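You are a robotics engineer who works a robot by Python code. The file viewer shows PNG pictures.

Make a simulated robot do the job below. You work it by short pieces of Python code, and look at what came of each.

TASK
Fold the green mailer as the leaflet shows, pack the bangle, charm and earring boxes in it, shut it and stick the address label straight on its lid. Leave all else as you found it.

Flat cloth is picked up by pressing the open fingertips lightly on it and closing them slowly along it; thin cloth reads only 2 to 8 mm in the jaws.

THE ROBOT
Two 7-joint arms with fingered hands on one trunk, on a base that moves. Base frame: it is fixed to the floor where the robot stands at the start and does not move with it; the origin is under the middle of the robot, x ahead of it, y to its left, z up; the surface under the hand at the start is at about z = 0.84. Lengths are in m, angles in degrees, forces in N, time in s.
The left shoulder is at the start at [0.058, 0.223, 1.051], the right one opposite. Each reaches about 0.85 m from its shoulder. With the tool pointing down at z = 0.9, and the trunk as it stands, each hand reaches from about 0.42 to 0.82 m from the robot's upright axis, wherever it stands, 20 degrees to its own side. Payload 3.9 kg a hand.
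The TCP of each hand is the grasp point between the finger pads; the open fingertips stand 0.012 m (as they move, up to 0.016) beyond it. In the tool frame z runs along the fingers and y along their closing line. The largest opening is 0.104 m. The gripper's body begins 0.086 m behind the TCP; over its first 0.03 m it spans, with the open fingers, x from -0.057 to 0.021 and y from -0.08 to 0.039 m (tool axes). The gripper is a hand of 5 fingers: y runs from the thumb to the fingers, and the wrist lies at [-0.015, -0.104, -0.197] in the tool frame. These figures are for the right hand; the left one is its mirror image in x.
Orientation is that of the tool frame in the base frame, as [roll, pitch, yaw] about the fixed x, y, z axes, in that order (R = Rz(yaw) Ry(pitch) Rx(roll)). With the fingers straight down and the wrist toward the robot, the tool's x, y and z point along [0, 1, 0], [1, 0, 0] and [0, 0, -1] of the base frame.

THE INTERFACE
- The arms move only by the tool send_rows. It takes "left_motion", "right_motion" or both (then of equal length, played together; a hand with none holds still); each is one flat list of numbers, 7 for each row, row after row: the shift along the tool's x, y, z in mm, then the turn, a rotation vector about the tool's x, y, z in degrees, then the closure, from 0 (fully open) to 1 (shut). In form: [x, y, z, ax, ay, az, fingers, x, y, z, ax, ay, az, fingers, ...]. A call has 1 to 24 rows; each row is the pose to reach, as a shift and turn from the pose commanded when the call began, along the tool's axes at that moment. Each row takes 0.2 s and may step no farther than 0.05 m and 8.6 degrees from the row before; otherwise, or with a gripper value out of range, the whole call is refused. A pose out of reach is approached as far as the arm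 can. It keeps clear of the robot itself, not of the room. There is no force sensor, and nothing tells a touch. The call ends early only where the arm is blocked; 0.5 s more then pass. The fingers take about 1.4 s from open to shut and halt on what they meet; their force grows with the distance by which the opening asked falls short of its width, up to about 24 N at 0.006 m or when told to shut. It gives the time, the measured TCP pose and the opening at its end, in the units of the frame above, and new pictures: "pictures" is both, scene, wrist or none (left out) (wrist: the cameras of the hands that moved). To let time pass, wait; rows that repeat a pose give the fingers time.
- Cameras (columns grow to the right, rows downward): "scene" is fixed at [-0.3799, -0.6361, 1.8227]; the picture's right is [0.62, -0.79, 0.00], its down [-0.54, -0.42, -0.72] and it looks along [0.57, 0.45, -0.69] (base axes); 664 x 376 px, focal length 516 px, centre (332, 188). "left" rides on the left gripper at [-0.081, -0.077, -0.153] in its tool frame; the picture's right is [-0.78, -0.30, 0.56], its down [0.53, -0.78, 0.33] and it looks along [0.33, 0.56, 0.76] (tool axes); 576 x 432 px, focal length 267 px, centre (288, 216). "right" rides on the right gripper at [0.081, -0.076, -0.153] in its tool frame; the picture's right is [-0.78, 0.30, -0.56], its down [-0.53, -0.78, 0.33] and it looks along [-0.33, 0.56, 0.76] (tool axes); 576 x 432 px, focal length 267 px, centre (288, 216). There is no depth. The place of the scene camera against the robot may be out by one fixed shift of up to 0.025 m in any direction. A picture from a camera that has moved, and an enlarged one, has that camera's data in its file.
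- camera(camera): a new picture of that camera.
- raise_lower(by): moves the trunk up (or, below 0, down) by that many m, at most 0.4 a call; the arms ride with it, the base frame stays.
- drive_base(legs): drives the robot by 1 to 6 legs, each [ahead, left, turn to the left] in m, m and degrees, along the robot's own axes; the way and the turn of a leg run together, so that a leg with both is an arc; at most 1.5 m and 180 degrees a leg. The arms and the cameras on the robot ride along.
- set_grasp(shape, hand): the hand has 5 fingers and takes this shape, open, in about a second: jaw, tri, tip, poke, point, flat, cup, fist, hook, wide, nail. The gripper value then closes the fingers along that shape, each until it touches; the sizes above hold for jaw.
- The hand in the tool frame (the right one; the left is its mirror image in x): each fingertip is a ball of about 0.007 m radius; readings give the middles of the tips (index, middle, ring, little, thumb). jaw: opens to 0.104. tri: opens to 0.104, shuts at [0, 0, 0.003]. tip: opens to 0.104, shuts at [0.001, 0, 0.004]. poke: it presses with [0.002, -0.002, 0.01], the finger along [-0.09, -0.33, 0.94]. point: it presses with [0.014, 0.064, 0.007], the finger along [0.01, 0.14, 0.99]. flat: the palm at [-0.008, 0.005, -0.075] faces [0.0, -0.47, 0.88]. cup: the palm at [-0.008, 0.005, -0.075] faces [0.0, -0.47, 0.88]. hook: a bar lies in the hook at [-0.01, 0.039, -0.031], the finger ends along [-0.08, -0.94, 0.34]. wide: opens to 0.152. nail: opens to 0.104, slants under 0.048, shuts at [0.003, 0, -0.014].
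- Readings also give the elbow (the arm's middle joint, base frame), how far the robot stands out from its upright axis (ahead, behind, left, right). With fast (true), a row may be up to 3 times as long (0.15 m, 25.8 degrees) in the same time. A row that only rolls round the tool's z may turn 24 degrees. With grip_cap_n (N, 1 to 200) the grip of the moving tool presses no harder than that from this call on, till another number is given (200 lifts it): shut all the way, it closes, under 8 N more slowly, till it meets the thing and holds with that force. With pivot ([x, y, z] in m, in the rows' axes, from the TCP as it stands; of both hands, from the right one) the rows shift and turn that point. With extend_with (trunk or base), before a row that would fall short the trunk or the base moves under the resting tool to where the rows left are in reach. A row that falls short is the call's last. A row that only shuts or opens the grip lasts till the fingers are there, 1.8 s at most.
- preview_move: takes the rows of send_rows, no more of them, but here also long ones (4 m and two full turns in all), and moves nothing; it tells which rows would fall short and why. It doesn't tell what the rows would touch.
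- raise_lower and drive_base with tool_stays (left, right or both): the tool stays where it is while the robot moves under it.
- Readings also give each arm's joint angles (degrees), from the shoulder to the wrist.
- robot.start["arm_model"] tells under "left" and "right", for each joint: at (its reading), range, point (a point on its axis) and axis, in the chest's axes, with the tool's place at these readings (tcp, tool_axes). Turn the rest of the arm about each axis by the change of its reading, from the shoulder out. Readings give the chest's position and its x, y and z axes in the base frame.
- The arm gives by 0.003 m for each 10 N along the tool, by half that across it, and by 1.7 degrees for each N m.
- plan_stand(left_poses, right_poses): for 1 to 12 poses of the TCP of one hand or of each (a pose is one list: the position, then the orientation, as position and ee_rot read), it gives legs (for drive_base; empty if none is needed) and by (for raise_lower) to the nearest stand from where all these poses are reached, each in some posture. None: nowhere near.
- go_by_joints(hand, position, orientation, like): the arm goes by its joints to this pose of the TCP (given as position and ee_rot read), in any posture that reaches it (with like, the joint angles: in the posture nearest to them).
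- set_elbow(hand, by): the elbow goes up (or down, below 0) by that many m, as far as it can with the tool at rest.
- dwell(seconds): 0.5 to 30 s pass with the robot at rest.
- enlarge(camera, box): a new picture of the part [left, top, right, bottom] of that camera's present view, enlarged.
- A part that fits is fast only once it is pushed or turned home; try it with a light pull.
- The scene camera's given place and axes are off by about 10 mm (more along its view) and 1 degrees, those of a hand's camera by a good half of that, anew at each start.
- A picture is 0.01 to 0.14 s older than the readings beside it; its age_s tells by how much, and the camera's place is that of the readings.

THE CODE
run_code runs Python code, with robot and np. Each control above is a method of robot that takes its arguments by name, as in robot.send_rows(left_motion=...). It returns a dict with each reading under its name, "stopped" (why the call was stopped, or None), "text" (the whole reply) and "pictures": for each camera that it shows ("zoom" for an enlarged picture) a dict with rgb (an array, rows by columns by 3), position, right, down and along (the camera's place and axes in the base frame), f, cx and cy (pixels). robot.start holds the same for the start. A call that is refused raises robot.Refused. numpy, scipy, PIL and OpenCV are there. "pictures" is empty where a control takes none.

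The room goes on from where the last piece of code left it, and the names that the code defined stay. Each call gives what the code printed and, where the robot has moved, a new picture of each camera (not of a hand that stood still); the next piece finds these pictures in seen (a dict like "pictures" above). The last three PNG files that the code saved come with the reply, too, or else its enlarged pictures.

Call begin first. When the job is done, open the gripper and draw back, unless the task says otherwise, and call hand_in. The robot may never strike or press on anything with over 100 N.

Request:
begin()

```text
The code runs in /workdir/runs/start0.
clock: 0.0
left_position: [0.3438, 0.2706, 1.0709]
left_ee_rot: [-179.9, 0.2, 90.2]
left_width: 0.1039
left_shape: jaw
left_fingertips: [[-0.0058, 0.058, 0.0025], [0.0107, 0.0589, 0.0041], [0.0277, 0.0598, 0.0001], [0.0432, 0.0568, -0.0184], [-0.0003, -0.0592, 0.002]]
left_joint angles: [18.3, 115.6, 34.2, 132.8, 108.9, -77.3, 54.2]
left_elbow: [0.05, 0.5111, 1.2014]
right_position: [0.4324, -0.056, 1.0721]
right_ee_rot: [-180.0, 0.1, 90.0]
right_width: 0.1034
right_shape: jaw
right_fingertips: [[0.0057, 0.0594, 0.0026], [-0.0106, 0.0601, 0.0044], [-0.0271, 0.0584, -0.0003], [-0.0427, 0.0576, -0.0197], [-0.0004, -0.0583, 0.0015]]
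right_joint angles: [139.7, 30.0, -91.1, 113.5, -87.3, 89.3, -96.6]
right_elbow: [0.2814, -0.3687, 1.2395]
trunk travel left (down, up): [-0.175, 0.216]
robot x, y, heading: [-0.0008, -0.0006, -0.3]
stands out: [0.509, 0.424, 0.592, 0.429]
chest position: [0.0189, 0.0017, 1.0569]
chest axes: [[0.9859, -0.0002, -0.1672], [0.0, 1.0, -0.001], [0.1672, 0.001, 0.9859]]
at 0 s; pictures: scene, right, left
```

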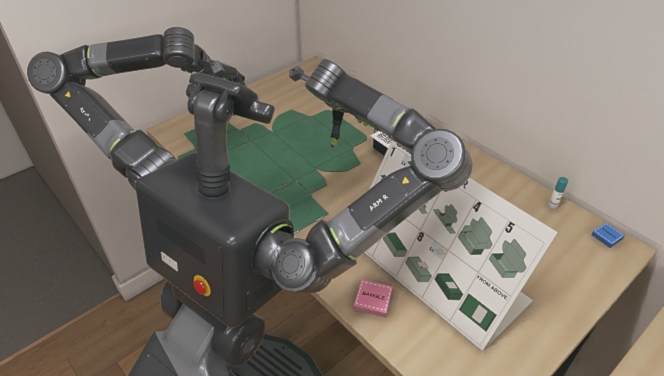

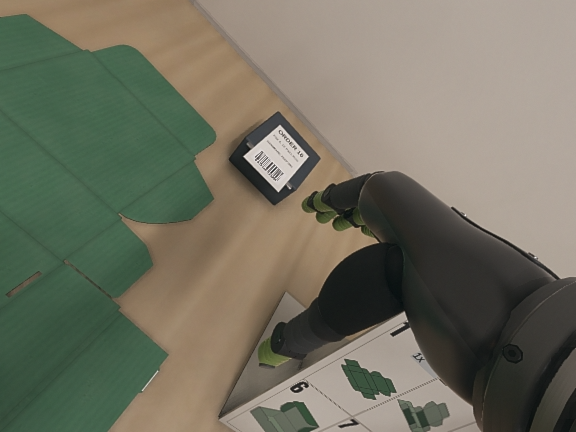

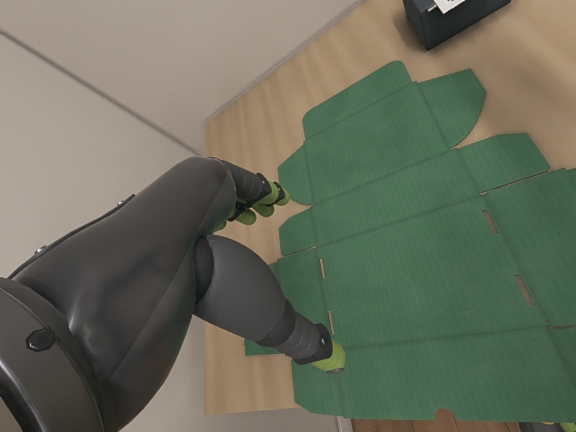

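```python
import time
s=robot.start
for k,v in s.items():
    if k!='pictures': print(k, v)
for k,v in s['pictures'].items():
    print(k,{a:b for a,b in v.items() if a!='rgb'})
r=robot.enlarge(camera='scene', box=[350,130,570,360])
print(r['text'])
```

```text
stopped None
text clock: 0.0
left_position: [0.3438, 0.2706, 1.0709]
left_ee_rot: [-179.9, 0.2, 90.2]
left_width: 0.1039
left_shape: jaw
left_fingertips: [[-0.0058, 0.058, 0.0025], [0.0107, 0.0589, 0.0041], [0.0277, 0.0598, 0.0001], [0.0432, 0.0568, -0.0184], [-0.0003, -0.0592, 0.002]]
left_joint angles: [18.3, 115.6, 34.2, 132.8, 108.9, -77.3, 54.2]
left_elbow: [0.05, 0.5111, 1.2014]
right_position: [0.4324, -0.056, 1.0721]
right_ee_rot: [-180.0, 0.1, 90.0]
right_width: 0.1034
right_shape: jaw
right_fingertips: [[0.0057, 0.0594, 0.0026], [-0.0106, 0.0601, 0.0044], [-0.0271, 0.0584, -0.0003], [-0.0427, 0.0576, -0.0197], [-0.0004, -0.0583, 0.0015]]
right_joint angles: [139.7, 30.0, -91.1, 113.5, -87.3, 89.3, -96.6]
right_elbow: [0.2814, -0.3687, 1.2395]
trunk travel left (down, up): [-0.175, 0.216]
robot x, y, heading: [-0.0008, -0.0006, -0.3]
stands out: [0.509, 0.424, 0.592, 0.429]
chest position: [0.0189, 0.0017, 1.0569]
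chest axes: [[0.9859, -0.0002, -0.1672], [0.0, 1.0, -0.001], [0.1672, 0.001, 0.9859]]
clock 0.0
left_position [0.3438, 0.2706, 1.0709]
left_ee_rot [-179.9, 0.2, 90.2]
left_width 0.1039
left_shape jaw
left_fingertips [[-0.0058, 0.058, 0.0025], [0.0107, 0.0589, 0.0041], [0.0277, 0.0598, 0.0001], [0.0432, 0.0568, -0.0184], [-0.0003, -0.0592, 0.002]]
left_joint angles [18.3, 115.6, 34.2, 132.8, 108.9, -77.3, 54.2]
left_elbow [0.05, 0.5111, 1.2014]
right_position [0.4324, -0.056, 1.0721]
right_ee_rot [-180.0, 0.1, 90.0]
right_width 0.1034
right_shape jaw
right_fingertips [[0.0057, 0.0594, 0.0026], [-0.0106, 0.0601, 0.0044], [-0.0271, 0.0584, -0.0003], [-0.0427, 0.0576, -0.0197], [-0.0004, -0.0583, 0.0015]]
right_joint angles [139.7, 30.0, -91.1, 113.5, -87.3, 89.3, -96.6]
right_elbow [0.2814, -0.3687, 1.2395]
trunk travel left (down, up) [-0.175, 0.216]
robot x, y, heading [-0.0008, -0.0006, -0.3]
stands out [0.509, 0.424, 0.592, 0.429]
chest position [0.0189, 0.0017, 1.0569]
chest axes [[0.9859, -0.0002, -0.1672], [0.0, 1.0, -0.001], [0.1672, 0.001, 0.9859]]
arm_model {'left': {'at': [18.25, 115.65, 34.21, 132.76, 108.87, -77.33, 54.24], 'range': [[-66.0, 170.0], [-23.0, 147.0], [-147.0, 147.0], [2.0, 144.0], [-164.0, 164.0], [-115.0, 115.0], [-172.0, 172.0]], 'point': [[0.0392, 0.1525, 0.0007], [0.0392, 0.222, 0.0008], [0.0258, 0.3105, 0.0412], [0.0072, 0.5123, 0.1505], [0.0671, 0.4457, 0.1921], [0.1806, 0.283, 0.2465], [0.2206, 0.2831, 0.2087]], 'axis': [[0.0002, -1.0, -0.001], [0.9495, -0.0002, 0.3138], [0.136, -0.901, -0.4119], [0.7677, 0.3586, -0.5311], [-0.5521, 0.7908, -0.2641], [-0.5561, -0.5853, -0.5901], [-0.7272, -0.0011, 0.6864]], 'slides': [False, False, False, False, False, False, False], 'tcp': [0.3167, 0.2682, 0.0695], 'tool_axes': [[-0.0016, 1.0, -0.0001], [0.9858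, 0.0016, 0.1677], [0.1677, 0.0002, -0.9858]]}, 'right': {'at': [139.71, 30.03, -91.11, 113.48, -87.34, 89.34, -96.59], 'range': [[-66.0, 170.0], [-23.0, 147.0], [-147.0, 147.0], [2.0, 144.0], [-164.0, 164.0], [-115.0, 115.0], [-172.0, 172.0]], 'point': [[0.0393, -0.1546, 0.0004], [0.0393, -0.2241, 0.0003], [0.0943, -0.2734, 0.0652], [0.2293, -0.371, 0.224], [0.2507, -0.2772, 0.2465], [0.2686, -0.0729, 0.2622], [0.3086, -0.0729, 0.2245]], 'axis': [[0.0002, -1.0, -0.001], [0.7632, 0.0008, -0.6462], [0.5595, -0.5011, 0.6602], [-0.7568, 0.0159, 0.6535], [0.0871, 0.9932, 0.0766], [-0.6823, 0.1155, -0.7219], [0.7268, 0.0008, -0.6868]], 'slides': [False, False, False, False, False, False, False], 'tcp': [0.4046, -0.0577, 0.0852], 'tool_axes': [[-0.0001, 1.0, 0.0011], [0.9859, -0.0001, 0.1671], [0.1671, 0.0011, -0.9859]]}}
scene {'position': array([-0.3799, -0.6361,  1.8227]), 'right': array([ 0.6161, -0.7877,  0.    ]), 'down': array([-0.5432, -0.4248, -0.7242]), 'along': array([ 0.5705,  0.4462, -0.6896]), 'f': 516.5, 'cx': 332.0, 'cy': 188.0, 'age_s': 0.067}
right {'position': array([0.3577, 0.0257, 1.2253]), 'right': array([ 0.2954, -0.7766,  0.5563]), 'down': array([-0.7774, -0.5339, -0.3326]), 'along': array([ 0.5553, -0.3343, -0.7615]), 'f': 266.6, 'cx': 288.0, 'cy': 216.0, 'age_s': 0.037}
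left {'position': array([0.2672, 0.1902, 1.2246]), 'right': array([-0.2958, -0.7772, -0.5554]), 'down': array([-0.7783,  0.5332, -0.3317]), 'along': array([ 0.5539,  0.3341, -0.7625]), 'f': 266.6, 'cx': 288.0, 'cy': 216.0, 'age_s': 0.022}
1.63 times; it has an f, cx and cy of its own
at 0 s; pictures: 002_zoom.png
```

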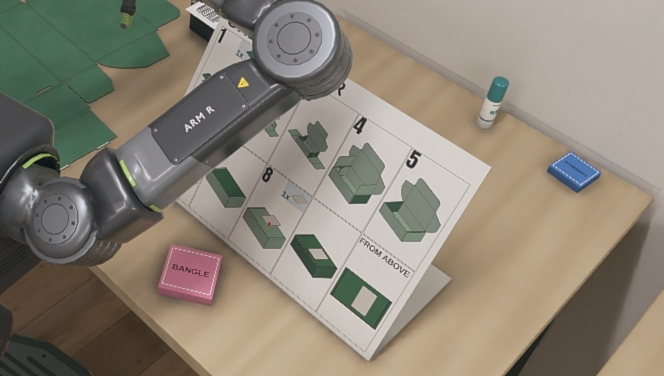

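```python
from scipy.spatial.transform import Rotation as Rot, Slerp
from PIL import Image, ImageDraw
import cv2, json
np.set_printoptions(precision=4, suppress=True, linewidth=160)
ST=dict(robot.start)
def upd(r):
    for k,v in r.items():
        if k not in('pictures','text'): ST[k]=v
    return r
def Rm(e): return Rot.from_euler('xyz',e,degrees=True).as_matrix()
def eul(R): return Rot.from_matrix(R).as_euler('xyz',degrees=True)
def pose(h): return np.array(ST[h+'_position']), Rm(ST[h+'_ee_rot'])
def ray(p,u,v):
    d=np.array(p['along'])+np.array(p['right'])*(u-p['cx'])/p['f']+np.array(p['down'])*(v-p['cy'])/p['f']
    return np.array(p['position']), d/np.linalg.norm(d)
def onz(p,u,v,z=0.84):
    o,d=ray(p,u,v); return o+d*(z-o[2])/d[2]
def proj(p,X):
    d=np.array(X)-p['position']; w=d@p['along']
    return np.array([p['cx']+p['f']*(d@p['right'])/w, p['cy']+p['f']*(d@p['down'])/w])
def tri(obs):
    A=np.zeros((3,3));b=np.zeros(3)
    for p,u,v in obs:
        o,d=ray(p,u,v); M=np.eye(3)-np.outer(d,d); A+=M;b+=M@o
    X=np.linalg.solve(A,b)
    return X,[np.round(proj(p,X)-[u,v],1) for p,u,v in obs]
def ortho(p,x0,x1,y0,y1,z=0.84,res=0.001,grid=0.05):
    # top view: up = +x, left = +y
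    xs=np.arange(x1,x0,-res); ys=np.arange(y1,y0,-res)
    X,Y=np.meshgrid(xs,ys,indexing='ij')
    P=np.stack([X,Y,np.full_like(X,z)],-1)-p['position']
    w=P@np.array(p['along']); w=np.where(w>1e-3,w,np.nan)
    u=p['cx']+p['f']*(P@np.array(p['right']))/w; v=p['cy']+p['f']*(P@np.array(p['down']))/w
    im=cv2.remap(np.ascontiguousarray(p['rgb']),np.nan_to_num(u-0.5,nan=-5).astype(np.float32),np.nan_to_num(v-0.5,nan=-5).astype(np.float32),cv2.INTER_CUBIC)
    I=Image.fromarray(im); D=ImageDraw.Draw(I,'RGBA')
    if grid:
        for x in np.arange(np.ceil(x0/grid)*grid,x1,grid):
            r=(x1-x)/res; D.line([(0,r),(I.width,r)],fill=(255,255,0,70)); D.text((2,r),'%.2f'%x,fill=(255,255,0,255))
        for y in np.arange(np.ceil(y0/grid)*grid,y1,grid):
            c=(y1-y)/res; D.line([(c,0),(c,I.height)],fill=(255,255,0,70)); D.text((c+1,2),'%.2f'%y,fill=(255,255,0,255))
    return I
P0=robot.start['pictures']
ortho(P0['scene'],0.1,1.1,-0.9,0.7,res=0.0015,grid=0.1).save('o1.png')
ortho(P0['left'],0.15,0.9,-0.25,0.65,res=0.001).save('o2.png')
ortho(P0['right'],0.15,0.9,-0.35,0.55,res=0.001).save('o3.png')
```

```text
at 0 s; pictures: o1.png, o2.png, o3.png
```

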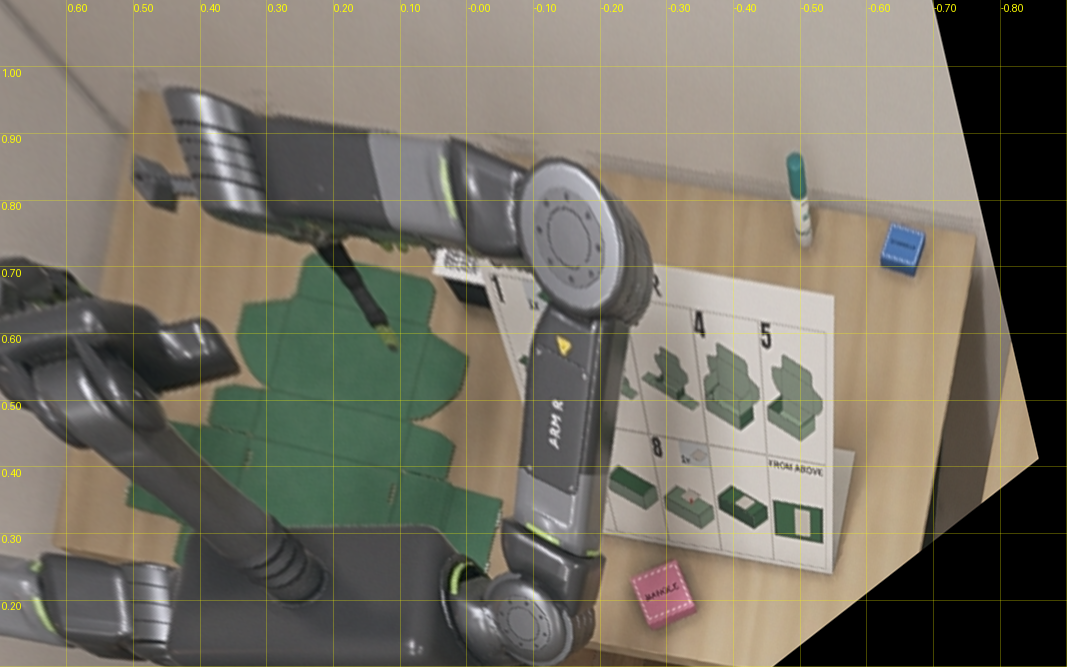

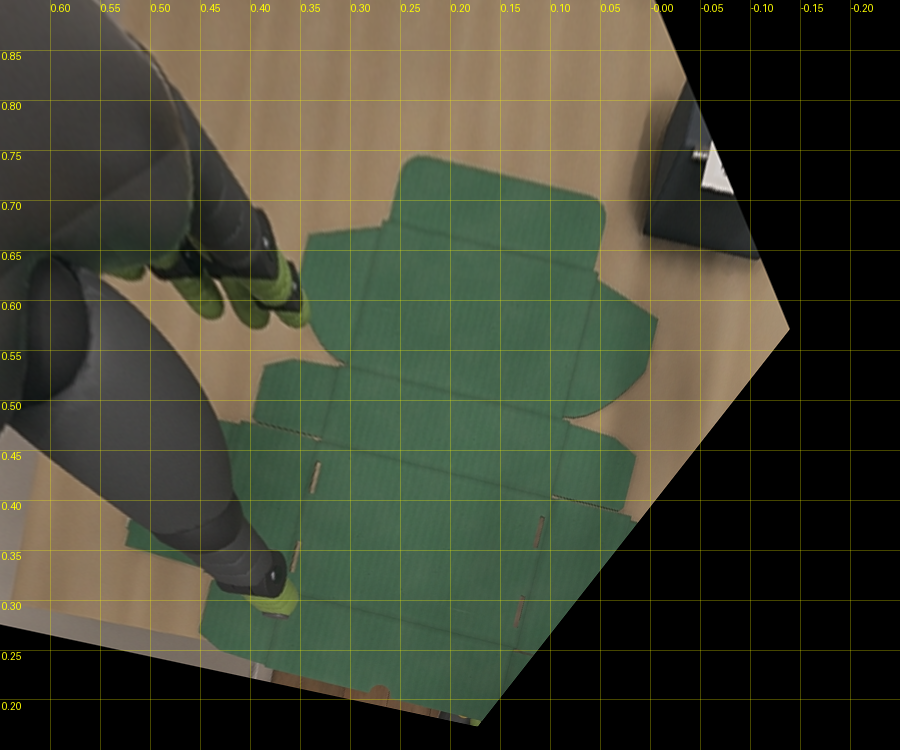

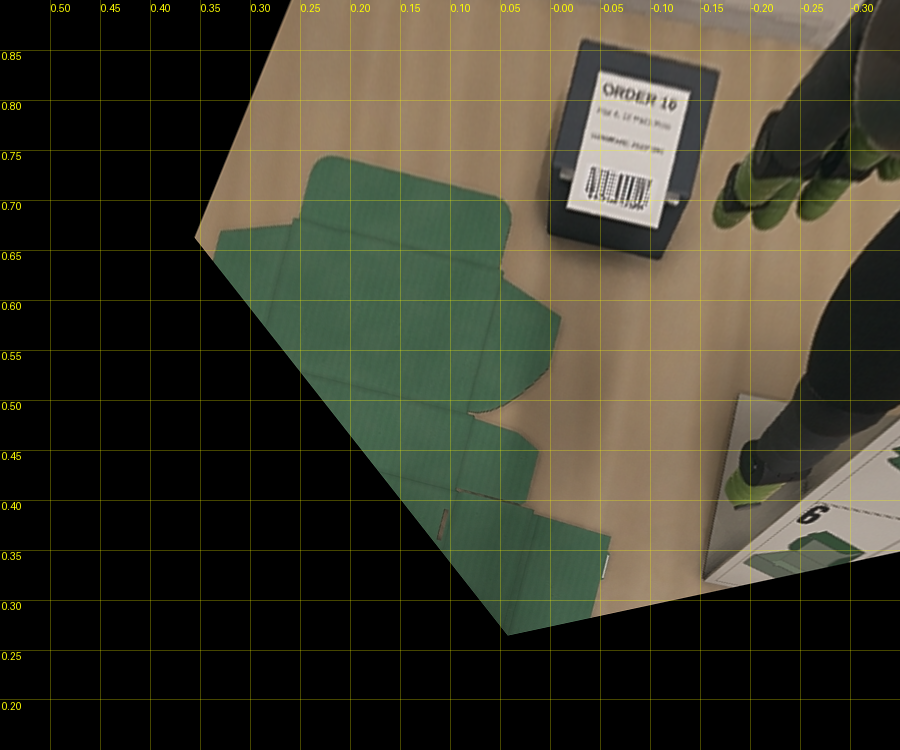

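```python
r=upd(robot.drive_base(legs=[[-0.35,0,0]]))
print(r['text'])
r=robot.enlarge(camera='scene', box=[350,130,570,360])
```

```text
clock: 2.7
left_position: [0.0093, 0.2699, 1.0704]
left_ee_rot: [180.0, 0.2, 89.9]
left_width: 0.1039
left_shape: jaw
left_fingertips: [[-0.0058, 0.058, 0.0025], [0.0107, 0.0589, 0.0041], [0.0277, 0.0598, 0.0001], [0.0432, 0.0568, -0.0184], [-0.0003, -0.0592, 0.002]]
left_joint angles: [18.2, 115.6, 34.2, 132.7, 108.9, -77.3, 54.2]
left_elbow: [-0.2819, 0.5135, 1.2009]
right_position: [0.0971, -0.0564, 1.0732]
right_ee_rot: [180.0, 0.1, 89.7]
right_width: 0.1034
right_shape: jaw
right_fingertips: [[0.0057, 0.0594, 0.0026], [-0.0106, 0.0601, 0.0044], [-0.0271, 0.0584, -0.0003], [-0.0427, 0.0576, -0.0197], [-0.0004, -0.0583, 0.0015]]
right_joint angles: [139.7, 30.0, -91.1, 113.4, -87.3, 89.4, -96.6]
right_elbow: [-0.0531, -0.37, 1.2445]
trunk travel left (down, up): [-0.175, 0.216]
robot x, y, heading: [-0.3347, 0.002, -0.4]
stands out: [0.508, 0.425, 0.592, 0.428]
chest position: [-0.316, 0.0016, 1.057]
chest axes: [[0.986, -0.0041, -0.1666], [0.004, 1.0, -0.001], [0.1666, 0.0003, 0.986]]
at 3 s; pictures: scene, right, left, 004_zoom.png
```

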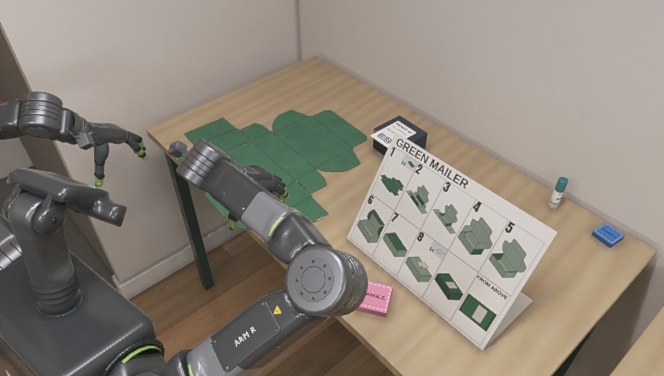

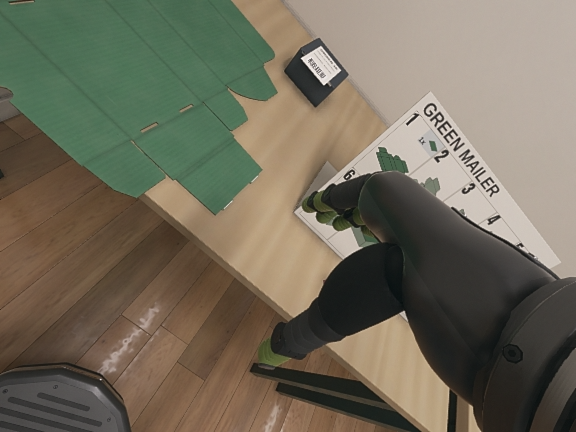

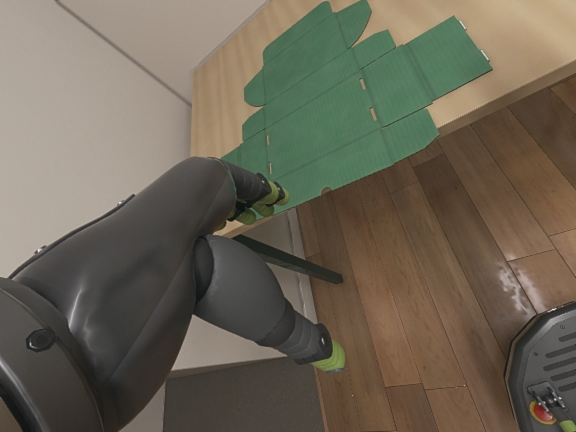

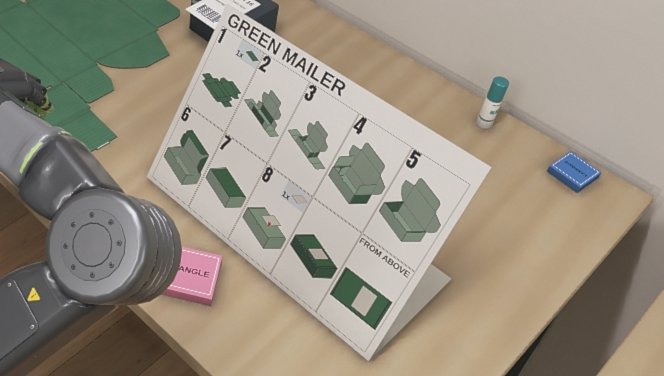

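```python
Z={}
def zoom(cam,box,name=None):
    r=robot.enlarge(camera=cam,box=[int(b) for b in box]); p=r['pictures']['zoom']
    if name: Image.fromarray(p['rgb']).save(name)
    return p
a=zoom('scene',[365,145,475,237]); b=zoom('scene',[445,195,555,287]); c=zoom('scene',[345,200,455,292])
```

```text
at 3 s; pictures: 006_zoom.png, 007_zoom.png, 008_zoom.png
```

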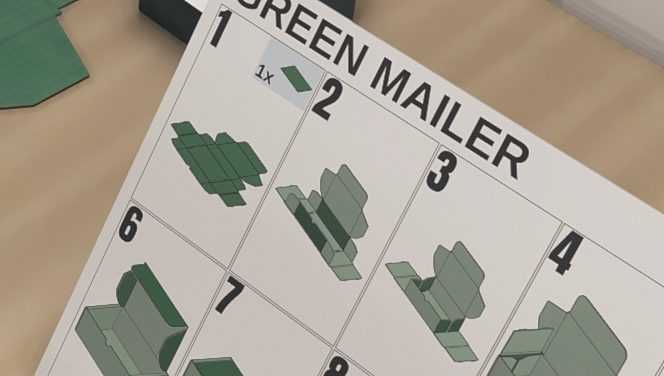

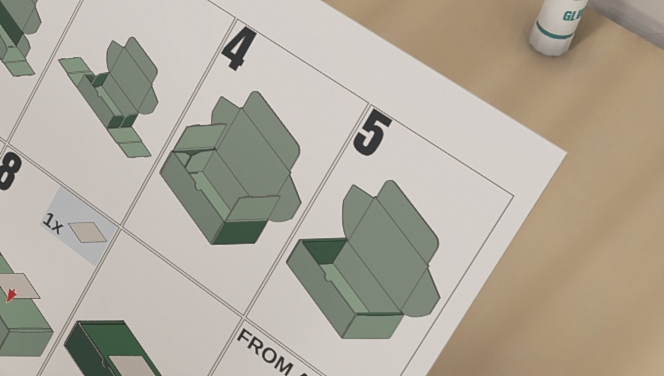

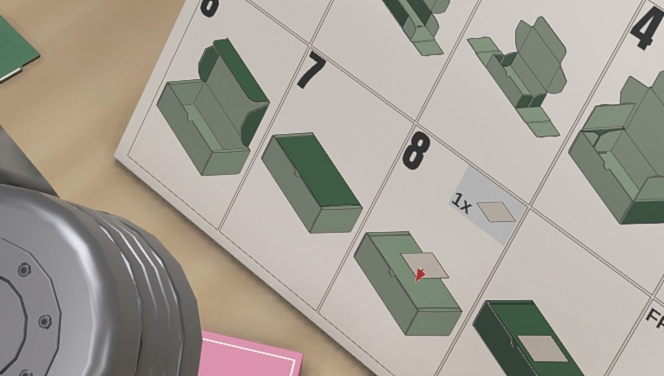

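```python
zs=[]
for x0 in (340,395,450):
    for y0 in (130,185,240,295):
        zs.append((zoom('scene',[x0,y0,x0+110,y0+62]),(x0,y0)))
sc=seen['scene']
print({a:b for a,b in zs[0][0].items() if a!='rgb'}, zs[0][0]['rgb'].shape)
# mosaic at 6x
S=6
mos=np.zeros((376*S,664*S,3),np.uint8)
for p,(x0,y0) in zs:
    k=p['f']/sc['f']
    M=np.array([[S/k,0,S*(sc['cx']-p['cx']/k)],[0,S/k,S*(sc['cy']-p['cy']/k)]])
    w=cv2.warpAffine(np.ascontiguousarray(p['rgb']),M,(664*S,376*S))
    m=cv2.warpAffine(np.ones(p['rgb'].shape[:2],np.uint8)*255,M,(664*S,376*S))==255
    mos[m]=w[m]
src=np.float32([[398,136],[557,231],[482,350],[347,238]])*S
dst=np.float32([[20,20],[1580,20],[1580,1080],[20,1080]])
H=cv2.getPerspectiveTransform(src,dst)
Image.fromarray(cv2.warpPerspective(mos,H,(1600,1100))).save('leaf.png')
```

```text
{'position': array([-0.3799, -0.6361,  1.8227]), 'right': array([ 0.6161, -0.7877,  0.    ]), 'down': array([-0.5432, -0.4248, -0.7242]), 'along': array([ 0.5705,  0.4462, -0.6896]), 'f': 3117.9, 'cx': -48.3, 'cy': 351.0, 'age_s': 0.083} (376, 664, 3)
at 3 s; pictures: leaf.png
```

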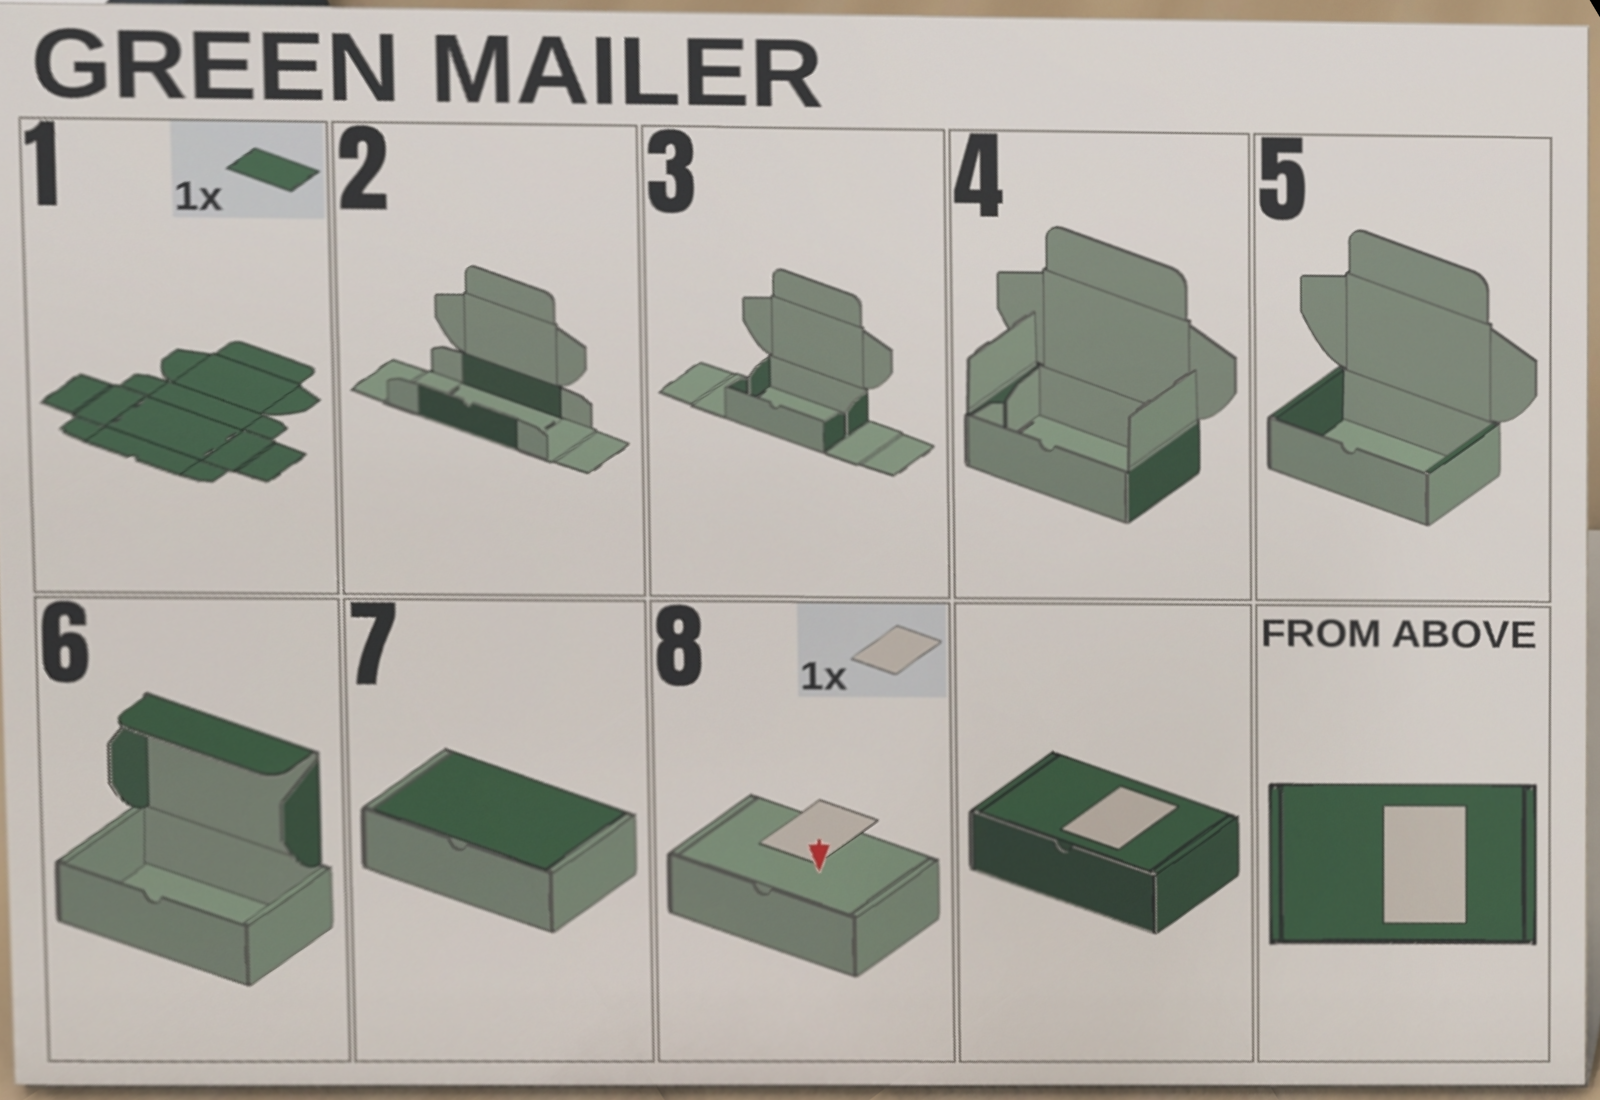

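```python
a=zoom('scene',[545,165,655,255]); b=zoom('scene',[355,105,455,175]); c=zoom('right',[270,25,370,115])
```

```text
at 3 s; pictures: 021_zoom.png, 022_zoom.png, 023_zoom.png
```

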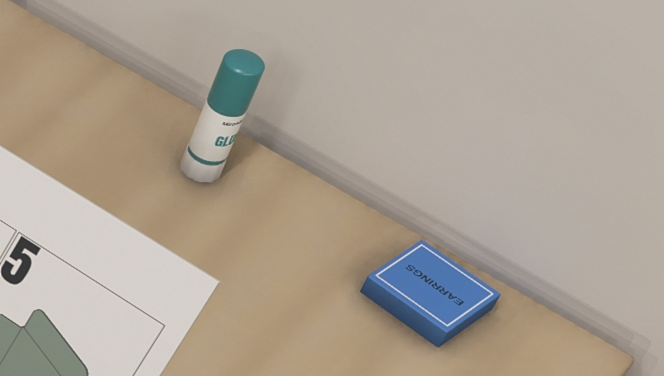

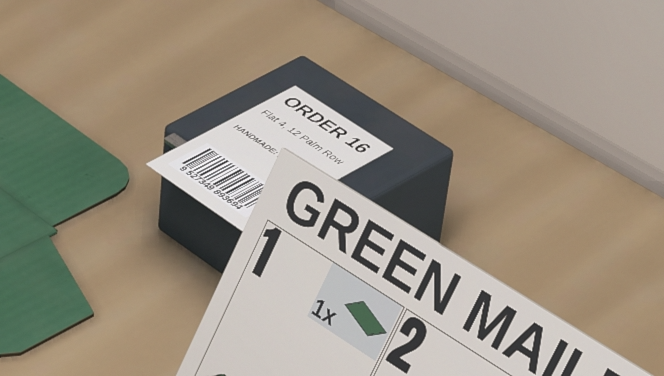

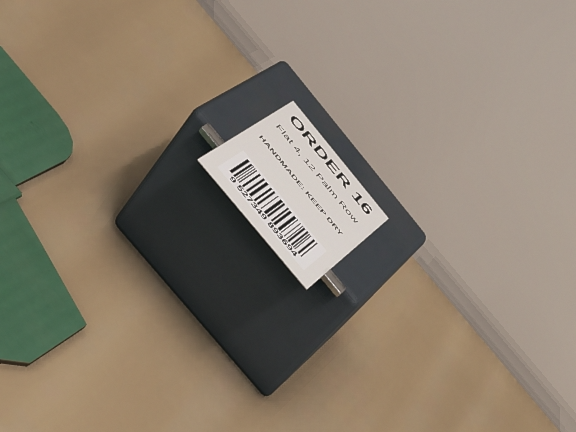

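```python
sc=robot.camera(camera='scene')['pictures']['scene']
a=zoom('scene',[0,120,332,376],'z1.png')
ortho(sc,-0.8,1.4,-0.6,1.8,z=0.0,res=0.003,grid=0.2).save('o1.png')
ortho(seen['left'],-0.8,1.4,-0.6,1.8,z=0.0,res=0.003,grid=0.2).save('o2.png')
```

```text
at 3 s; pictures: z1.png, o1.png, o2.png
```

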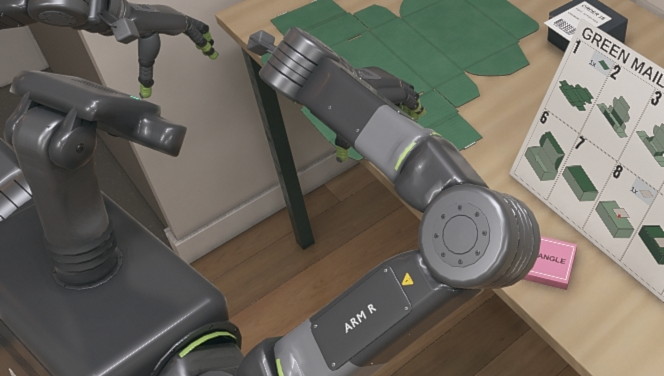

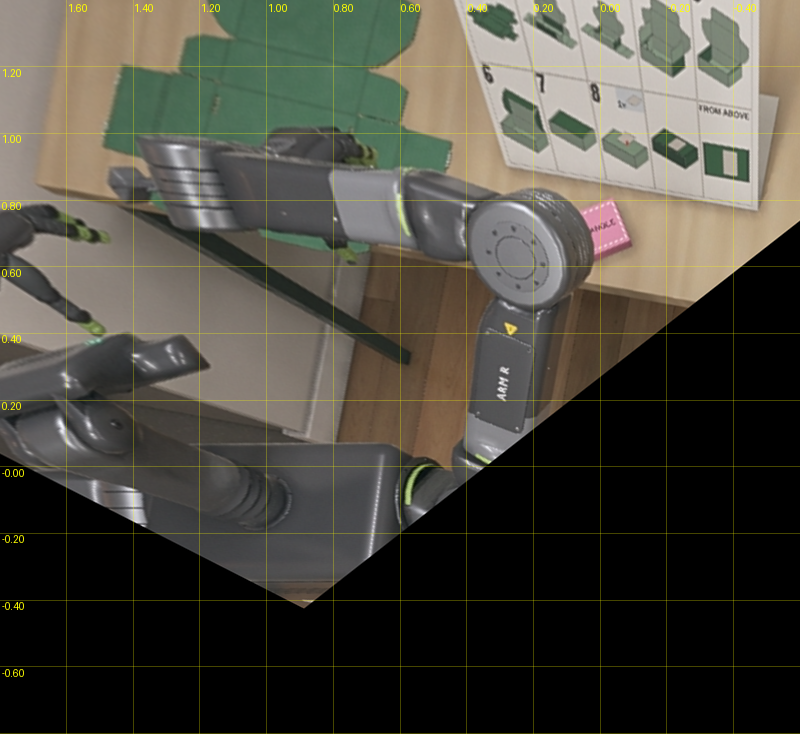

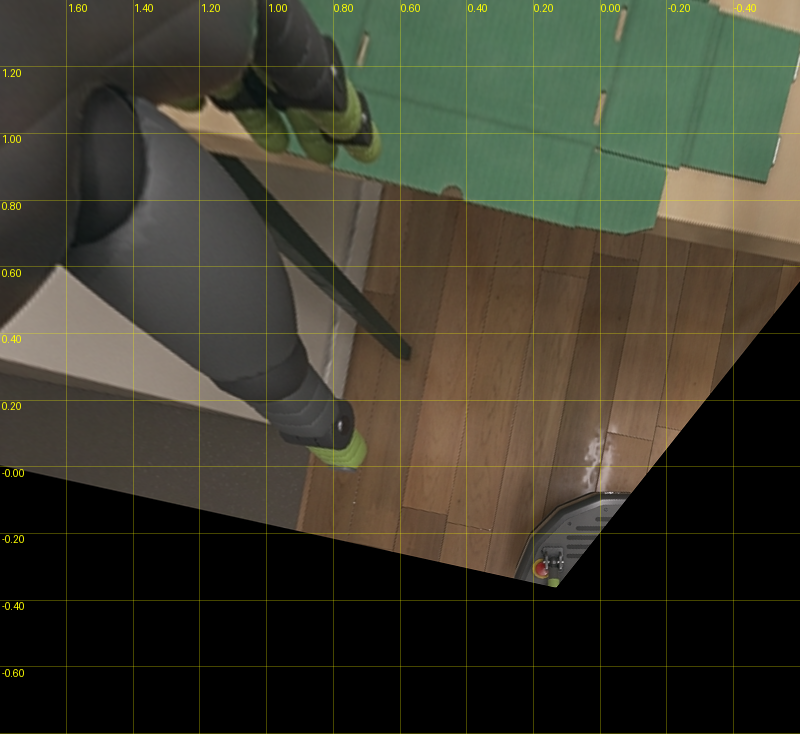

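```python
AM=robot.start['arm_model']
CMD={}; GR={'left':0.0,'right':0.0}
def sync(hs=('left','right')):
    if isinstance(hs,str): hs=[hs]
    for h in hs: CMD[h]=pose(h)
sync()
def fk(h,q,chest=None):
    m=AM[h]; T=np.eye(4); pts=[]
    for i in range(7):
        a=np.array(m['axis'][i]); a/=np.linalg.norm(a); p=np.array(m['point'][i])
        pts.append((T@np.r_[p,1])[:3])
        R=Rot.from_rotvec(a*np.radians(q[i]-m['at'][i])).as_matrix()
        A=np.eye(4);A[:3,:3]=R;A[:3,3]=p-R@p; T=T@A
    tcp=(T@np.r_[m['tcp'],1])[:3]; Rt=T[:3,:3]@np.array(m['tool_axes']).T
    cp,cR=chest if chest is not None else (np.array(ST['chest position']),np.array(ST['chest axes']).T)
    return cp+cR@tcp, cR@Rt, np.array([cp+cR@x for x in pts])
def interp(p0,R0,g0,wps,step,astep):
    out=[]
    for (p,R,g) in wps:
        p=np.array(p,float)
        if R is None: R=R0
        if g is None: g=g0
        ang=np.degrees(Rot.from_matrix(R0.T@R).magnitude())
        n=max(1,int(np.ceil(max(np.linalg.norm(p-p0)/step,ang/astep)-1e-6)))
        rv=Rot.from_matrix(R0.T@R).as_rotvec()
        for i in range(1,n+1):
            t=i/n; out.append((p0+(p-p0)*t,R0@Rot.from_rotvec(rv*t).as_matrix(),g0+(g-g0)*t))
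        p0,R0,g0=p,R,g
    return out
def torows(h,seq):
    p0,R0=CMD[h]; rows=[]
    for p,R,g in seq:
        rows+=list(R0.T@(p-p0)*1000)+list(Rot.from_matrix(R0.T@R).as_rotvec(degrees=True))+[float(np.clip(g,0,1))]
    return [float(x) for x in rows]
def brief(hs=('left','right')):
    for h in hs:
        p,R=pose(h); e=p-CMD[h][0]
        print(h,'p',p,'rot',ST[h+'_ee_rot'],'err mm',np.round(e*1000,1),'deg %.1f'%np.degrees(Rot.from_matrix(R.T@CMD[h][1]).magnitude()),'w',ST[h+'_width'],'elb',ST[h+'_elbow'],'q',ST[h+'_joint angles'])
def play(seqs,**kw):
    n=max(len(s) for s in seqs.values())
    for h in seqs: seqs[h]=seqs[h]+[seqs[h][-1]]*(n-len(seqs[h]))
    for i in range(0,n,24):
        a={h+'_motion':torows(h,s[i:i+24]) for h,s in seqs.items()}
        r=upd(robot.send_rows(**a,**kw))
        for h,s in seqs.items():
            p,R,g=s[min(i+24,n)-1]; CMD[h]=(p.copy(),R.copy()); GR[h]=g
        extra=[l for l in r['text'].split('\n') if not any(l.startswith(k) for k in ('clock','left_','right_','trunk travel','robot x','stands out','chest','at '))]
        if extra: print('NOTE',extra)
        if r['stopped'] or any('short' in l for l in extra):
            print('STOPPED',r['stopped']); brief(list(seqs)); sync(list(seqs)); return False
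    return True
def move(left=None,right=None,step=0.03,astep=6,quiet=False,**kw):
    seqs={}
    for h,w in (('left',left),('right',right)):
        if w is None: continue
        if isinstance(w,tuple): w=[w]
        seqs[h]=interp(*CMD[h],GR[h],w,step,astep)
    ok=play(seqs,**kw)
    if ok and not quiet: brief(list(seqs))
    return ok
def prev(h,wps):
    if isinstance(wps,tuple): wps=[wps]
    seq=[(np.array(p,float),R if R is not None else CMD[h][1],g if g is not None else GR[h]) for p,R,g in wps]
    r=robot.preview_move(**{h+'_motion':torows(h,seq)}); return r['text']
for h in ('left','right'):
    p,R,pts=fk(h,ST[h+'_joint angles']); print(p,eul(R),pts[3],ST[h+'_position'],ST[h+'_elbow'])
print(prev('right',(CMD['right'][0]+[0.1,0.1,0.05],None,None)))
print(prev('right',(CMD['right'][0]+[0.7,0.1,0.05],None,None)))
```

```text
[0.0091 0.2685 1.0724] [179.9797   0.1493  89.8469] [-0.2816  0.514   1.2034] [0.0093, 0.2699, 1.0704] [-0.2819, 0.5135, 1.2009]
[ 0.097  -0.0578  1.0738] [-179.979     0.0051   89.7072] [-0.054  -0.3701  1.24  ] [0.0971, -0.0564, 1.0732] [-0.0531, -0.37, 1.2445]
every row is in reach
right fingertips at the last pose, as now bent (base frame): [[0.255, 0.048, 1.121], [0.256, 0.031, 1.12], [0.256, 0.014, 1.124], [0.254, -0.001, 1.143], [0.138, 0.043, 1.122]]
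right hand would fall short: row 1 (row 1: the arm is stretched; short by 0.422 m and 0.0 degrees; no clear posture reaches the last pose from here; it does with the base 0.6 m ahead and 0.0 to the left; with extend_with the robot looks for a place from which the rows are in reach)
right fingertips at the last pose, as now bent (base frame): [[0.855, 0.049, 1.12], [0.856, 0.032, 1.119], [0.856, 0.015, 1.123], [0.854, 0.0, 1.142], [0.738, 0.044, 1.121]]
at 3 s; pictures: scene
```

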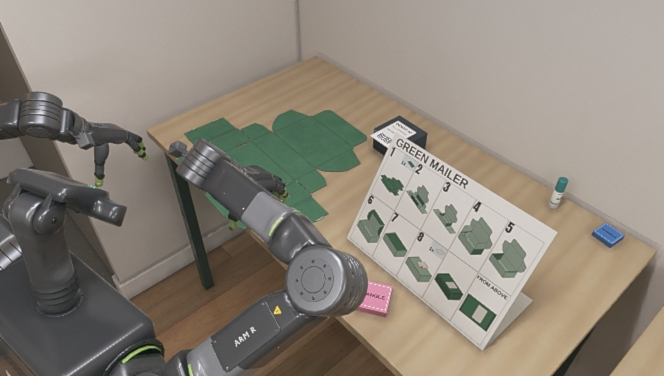

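```python
from scipy.optimize import least_squares
def ik(h,p,R,q0,chest=None,w=0.002):
    lo,hi=np.array(AM[h]['range']).T
    q0=np.clip(np.array(q0,float),lo+1,hi-1)
    def f(q):
        a,B,_=fk(h,q,chest); return np.r_[(a-p)*1000,Rot.from_matrix(R.T@B).as_rotvec(degrees=True)*3,w*(q-q0)]
    s=least_squares(f,q0,bounds=(lo,hi),max_nfev=80); e=f(s.x)
    return s.x,np.linalg.norm(e[:6])
def postures(h,p,R,chest=None,n=30,seed=0):
    rng=np.random.default_rng(seed); lo,hi=np.array(AM[h]['range']).T; out=[]
    for i in range(n):
        q,e=ik(h,np.array(p),R,rng.uniform(lo,hi),chest)
        if e<1: out.append((q,fk(h,q,chest)[2][3],np.min(np.minimum(q-lo,hi-q))))
    return sorted(out,key=lambda a:a[1][2])
print(fk('left',ST['right_joint angles'])[0],eul(fk('left',ST['right_joint angles'])[1]))
DOWN=Rm([180,0,90])
for q,e,m in postures('left',[0.2,0.15,0.9],DOWN): print(np.round(q),e,round(m))
```

```text
[0.0976 0.0553 1.0736] [-179.9805   -0.0105   89.8439]
[  63.   24.  -32.  114.   31. -112.   41.] [-0.0216  0.3458  0.8842] 3
[  66.   28.  -37.  114.   36. -110.   46.] [-0.0208  0.3652  0.9017] 5
[  66.   28.  -37.  114.   36. -110.   46.] [-0.0208  0.3655  0.9021] 5
[  70.   32.  -42.  114.   40. -106.   50.] [-0.0205  0.3828  0.9213] 9
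[  73.   35.  -48.  114.   44. -103.   54.] [-0.0206  0.3969  0.9405] 12
[  83.   40.  -60.  114. -129.   96. -120.] [-0.0225  0.4204  0.9842] 19
[ 83.  40. -60. 114.  51. -96.  61.] [-0.0225  0.4209  0.9858] 19
[ 84.  41. -61. 114.  51. -95.  61.] [-0.0227  0.4222  0.9889] 20
[  90.   43.  -69.  114. -125.   91. -116.] [-0.0246  0.4308  1.0145] 24
[ 108.   45.  -92.  114. -118.   79. -108.] [-0.0322  0.4398  1.087 ] 30
[-66. 135.  81. 114.  64. -75.  74.] [-0.0352  0.4382  1.1097] 0
[ -41.  144.   50.  114. -106.   54.  -97.] [-0.0539  0.4018  1.2136] 3
[ 142.   33. -135.  114. -105.   50.  -96.] [-0.0576  0.3909  1.2293] 12
[-38. 147.  45. 114.  75. -50.  84.] [-0.058   0.3893  1.2314] 0
[-38. 147.  45. 114.  75. -50.  84.] [-0.058   0.3893  1.2314] 0
[ 143.   32. -137.  114.   76.  -48.   85.] [-0.0597  0.3839  1.2382] 10
at 3 s; pictures: none, as the robot has not moved
```

```python
def gbj(h,p,R,like=None):
    a=dict(hand=h,position=[float(x) for x in p],orientation=[float(x) for x in eul(R)])
    if like is not None: a['like']=[float(x) for x in like]
    r=upd(robot.go_by_joints(**a)); CMD[h]=(np.array(p,float),R.copy()); 
    if r['stopped']: print('STOPPED',r['stopped']); sync(h)
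    brief([h]); return r
p=np.array([0.17,0.22,1.05])
L=postures('left',p,DOWN,n=25)
for q,e,m in L: print(np.round(q),e,round(m))
```

```text
[  92.   41.  -39.  110.   63. -115.   48.] [-0.0216  0.4294  1.0318] 0
[  92.   41.  -39.  110.   63. -115.   48.] [-0.0216  0.4294  1.0318] 0
[  92.   41.  -39.  110.   63. -115.   48.] [-0.0216  0.4294  1.0318] 0
[  93.   43.  -42.  110. -115.  113. -131.] [-0.0258  0.435   1.0385] 2
[ 103.   49.  -56.  110. -108.  104. -127.] [-0.0485  0.4582  1.0767] 11
[ 137.   54. -100.  110.  -93.   81. -123.] [-0.1062  0.4746  1.1763] 33
[-41. 127.  78. 110.  88. -80.  57.] [-0.1091  0.4738  1.1816] 20
[ -21.  133.   51.  110.  -82.   65. -124.] [-0.1458  0.4524  1.2465] 14
[-11. 140.  37. 110. 106. -54.  54.] [-0.1682  0.4237  1.2875] 7
[ -6. 147.  28. 110. 113. -46.  50.] [-0.1827  0.3955  1.3144] 0
at 3 s; pictures: none, as the robot has not moved
```

```python
r=gbj('left',[0.17,0.18,1.07],DOWN,like=[130,48,-90,110,-93,85,-118])
print(ST['stands out'])
def goto(x,y,hd,**kw):
    x0,y0,h0=ST['robot x, y, heading']; c,s=np.cos(np.radians(h0)),np.sin(np.radians(h0))
    dx,dy=x-x0,y-y0; a,l=c*dx+s*dy,-s*dx+c*dy
    legs=[]
    if np.hypot(a,l)>0.004: legs.append([float(a),float(l),0.0])
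    if abs(hd-h0)>0.5: legs.append([0.0,0.0,float(hd-h0)])
    if not legs: return
    r=upd(robot.drive_base(legs=legs,**kw)); sync()
    print('base',ST['robot x, y, heading'],r['stopped']); return r
def walld(p):
    # distance from the left wall line
    a=np.array([0.07,0.79]);d=np.array([0.78,-0.13]);d/=np.linalg.norm(d);n=np.array([d[1],-d[0]])
    return (np.array(p[:2])-a)@n
print(walld(ST['left_elbow']))
```

```text
left p [0.1693 0.1788 1.0696] rot [-179.8, 0.2, 89.7] err mm [-0.7 -1.2 -0.4] deg 0.4 w 0.1036 elb [-0.07, 0.4482, 1.1695] q [128.1, 47.2, -86.2, 107.9, -95.7, 89.5, -119.3]
[0.58, 0.422, 0.517, 0.43]
0.3601653013885768
at 8 s; pictures: scene, left
```

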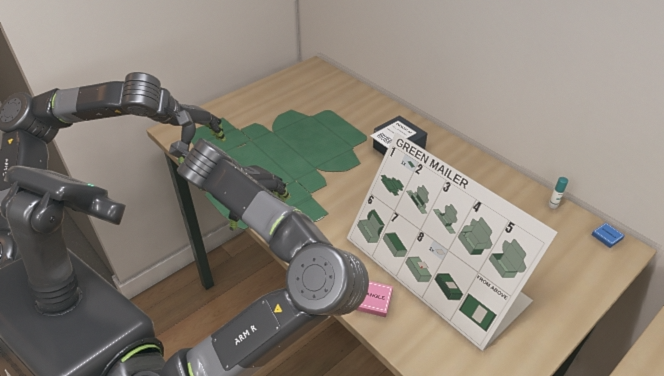

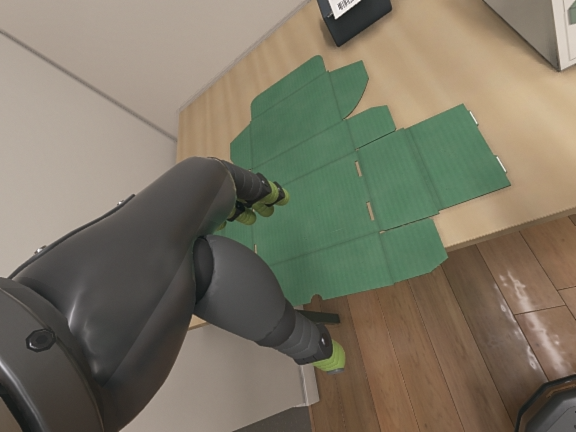

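```python
r=goto(-0.27,0.24,-13); brief(); print(walld(ST['left_elbow']))
```

```text
base [-0.268, 0.2366, -13.5] None
left p [0.2617 0.2974 1.0699] rot [-179.9, -0.1, 77.2] err mm [0. 0. 0.] deg 0.0 w 0.1036 elb [0.088, 0.6147, 1.1731] q [128.4, 47.0, -86.3, 108.0, -95.9, 90.0, -118.9]
right p [0.1374 0.0843 1.0721] rot [-179.9, 0.1, 76.7] err mm [0. 0. 0.] deg 0.0 w 0.1034 elb [-0.0818, -0.1878, 1.2415] q [139.1, 30.0, -91.5, 113.9, -87.8, 88.9, -96.2]
0.16995567307627837
at 11 s; pictures: scene, right, left
```

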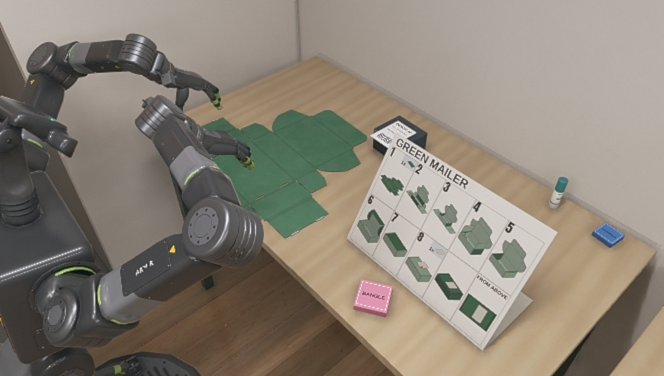

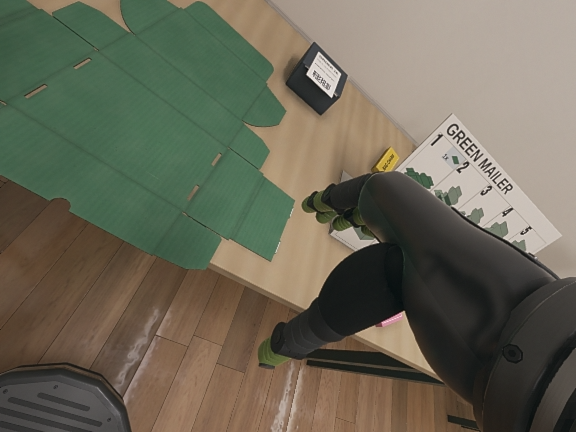

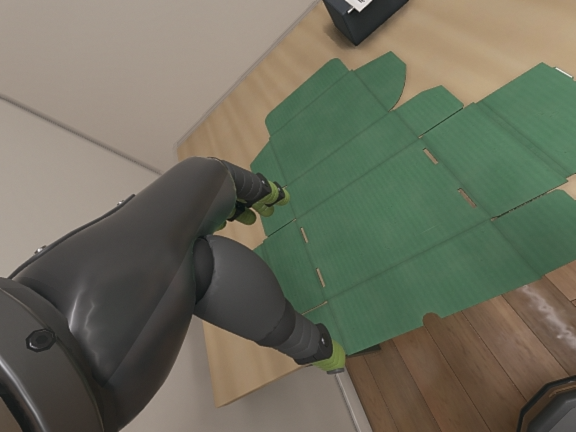

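```python
def Rz(a): return Rot.from_euler('z',a,degrees=True).as_matrix()
def Rx(a): return Rot.from_euler('x',a,degrees=True).as_matrix()
def Ry(a): return Rot.from_euler('y',a,degrees=True).as_matrix()
MF={'c':np.array([0.355,0.233,0.84]),'a':-13.5}
def W(u,v,z): return MF['c']+Rz(MF['a'])@np.array([u,v,z])
def toM(p): return Rz(MF['a']).T@(np.array(p)-MF['c'])
def O(yaw=0,pitch=0,roll=0):
    # yaw about vertical; pitch>0 swings the fingers forward; roll>0 swings the fingers to the left
    return Rz(MF['a']+yaw)@Ry(-pitch)@Rx(roll)@DOWN
def cam(c): return robot.camera(camera=c)['pictures'][c]
VIEWS=[]
def grab(c):
    p=cam(c); VIEWS.append((c,p)); return p
grab('left');grab('right');grab('scene')
for (u,v,z,o) in [(-0.05,-0.16,0.2,O(0,0,0)),(0.0,-0.2,0.14,O(20,-10,0)),(0.08,-0.15,0.2,O(15,-15,10)),(-0.08,-0.22,0.12,O(30,5,0)),(0.0,-0.2,0.25,O(-10,-10,15))]:
    print(prev('right',(W(u,v,z),o,0)).split('\n')[0])
for (u,v,z,o) in [(-0.05,0.16,0.2,O(0,0,0)),(0.0,0.2,0.14,O(-10,-10,0)),(0.08,0.15,0.2,O(0,-15,-10)),(-0.08,0.15,0.12,O(10,5,0)),(0.0,0.15,0.25,O(20,-10,-15))]:
    print(prev('left',(W(u,v,z),o,0)).split('\n')[0])
    q,e=ik('left',W(u,v,z),o,ST['left_joint angles']); print(np.round(q),e,walld(fk('left',q)[2][3]))
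```

```text
every row is in reach
every row is in reach
right hand would fall short: row 1 (row 1: joint 7 at its end (1 is at the shoulder); short by 0.009 m and 1.0 degrees; no clear posture reaches the last pose from here; it does with the base 0.1 m ahead and 0.0 to the left; it does with the tool turned by [20.0, -20.0, -9.0] degrees about the base axes; with extend_with the robot looks for a place from which the rows are in reach)
every row is in reach
every row is in reach
every row is in reach
[ 123.   58.  -89.   97.  -98.   81. -141.] 5.277557349401378e-05 0.1278606887196542
every row is in reach
[ 114.   51.  -88.   74.  -91.   79. -167.] 0.00015226550903102258 0.15489974857089642
every row is in reach
[ 116.   23.  -81.   25.  -90.   88. -172.] 1.085677321757201 0.2948658313344017
every row is in reach
[ 117.   64.  -94.  116. -115.   78. -116.] 6.713324061694904e-05 0.1072549892834392
every row is in reach
[ 124.   46.  -86.   73.  -92.   88. -127.] 9.19202038493543e-05 0.17622991114578182
at 11 s; pictures: scene
```

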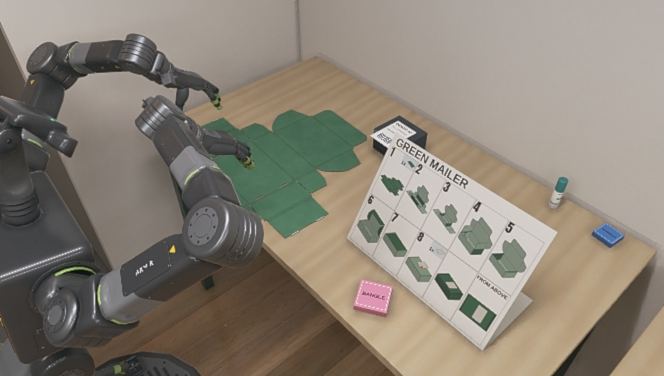

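```python
def flip(q): 
    q=np.array(q,float); return np.r_[q[:4],q[4]-180*np.sign(q[4]),-q[5],q[6]-180*np.sign(q[6])]
move(right=(W(-0.12,-0.24,0.25),O(10,0,0),0))
for h in ('right','left'):
    q0=np.array(ST[h+'_joint angles']); q=flip(q0); print(q, fk(h,q)[0], pose(h)[0])
    for t in np.linspace(0,1,7):
        a,B,pts=fk(h,q0+(q-q0)*t); print('  ',a,round(walld(a),2))
```

```text
NOTE ["right joints allow a turn about the tool's z of: [120.0, -40.0]"]
right p [0.1832 0.025  1.092 ] rot [-180.0, 0.3, 86.2] err mm [ 0.9 -2.6  2. ] deg 0.4 w 0.1037 elb [-0.0937, -0.2214, 1.2138] q [134.7, 37.4, -90.3, 105.1, -89.2, 84.1, -120.1]
[134.7  37.4 -90.3 105.1  90.8 -84.1  59.9] [0.1831 0.0248 1.0908] [0.1832 0.025  1.092 ]
   [0.1831 0.0247 1.0907] 0.74
   [0.1441 0.1767 1.1455] 0.59
   [0.1448 0.2306 1.2773] 0.54
   [0.2139 0.1798 1.3594] 0.58
   [0.2854 0.0948 1.3173] 0.65
   [0.28   0.0407 1.1954] 0.7
   [0.1831 0.0248 1.0908] 0.74
[128.4  47.  -86.3 108.   84.1 -90.   61.1] [0.2612 0.2975 1.0701] [0.2615 0.2982 1.0702]
   [0.2613 0.2974 1.07  ] 0.45
   [0.1717 0.1616 1.1261] 0.6
   [0.1472 0.1116 1.2652] 0.66
   [0.2303 0.14   1.3542] 0.61
   [0.333  0.1964 1.3105] 0.54
   [0.3494 0.2476 1.1805] 0.49
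   [0.2612 0.2975 1.0701] 0.45
at 13 s; pictures: scene, right
```

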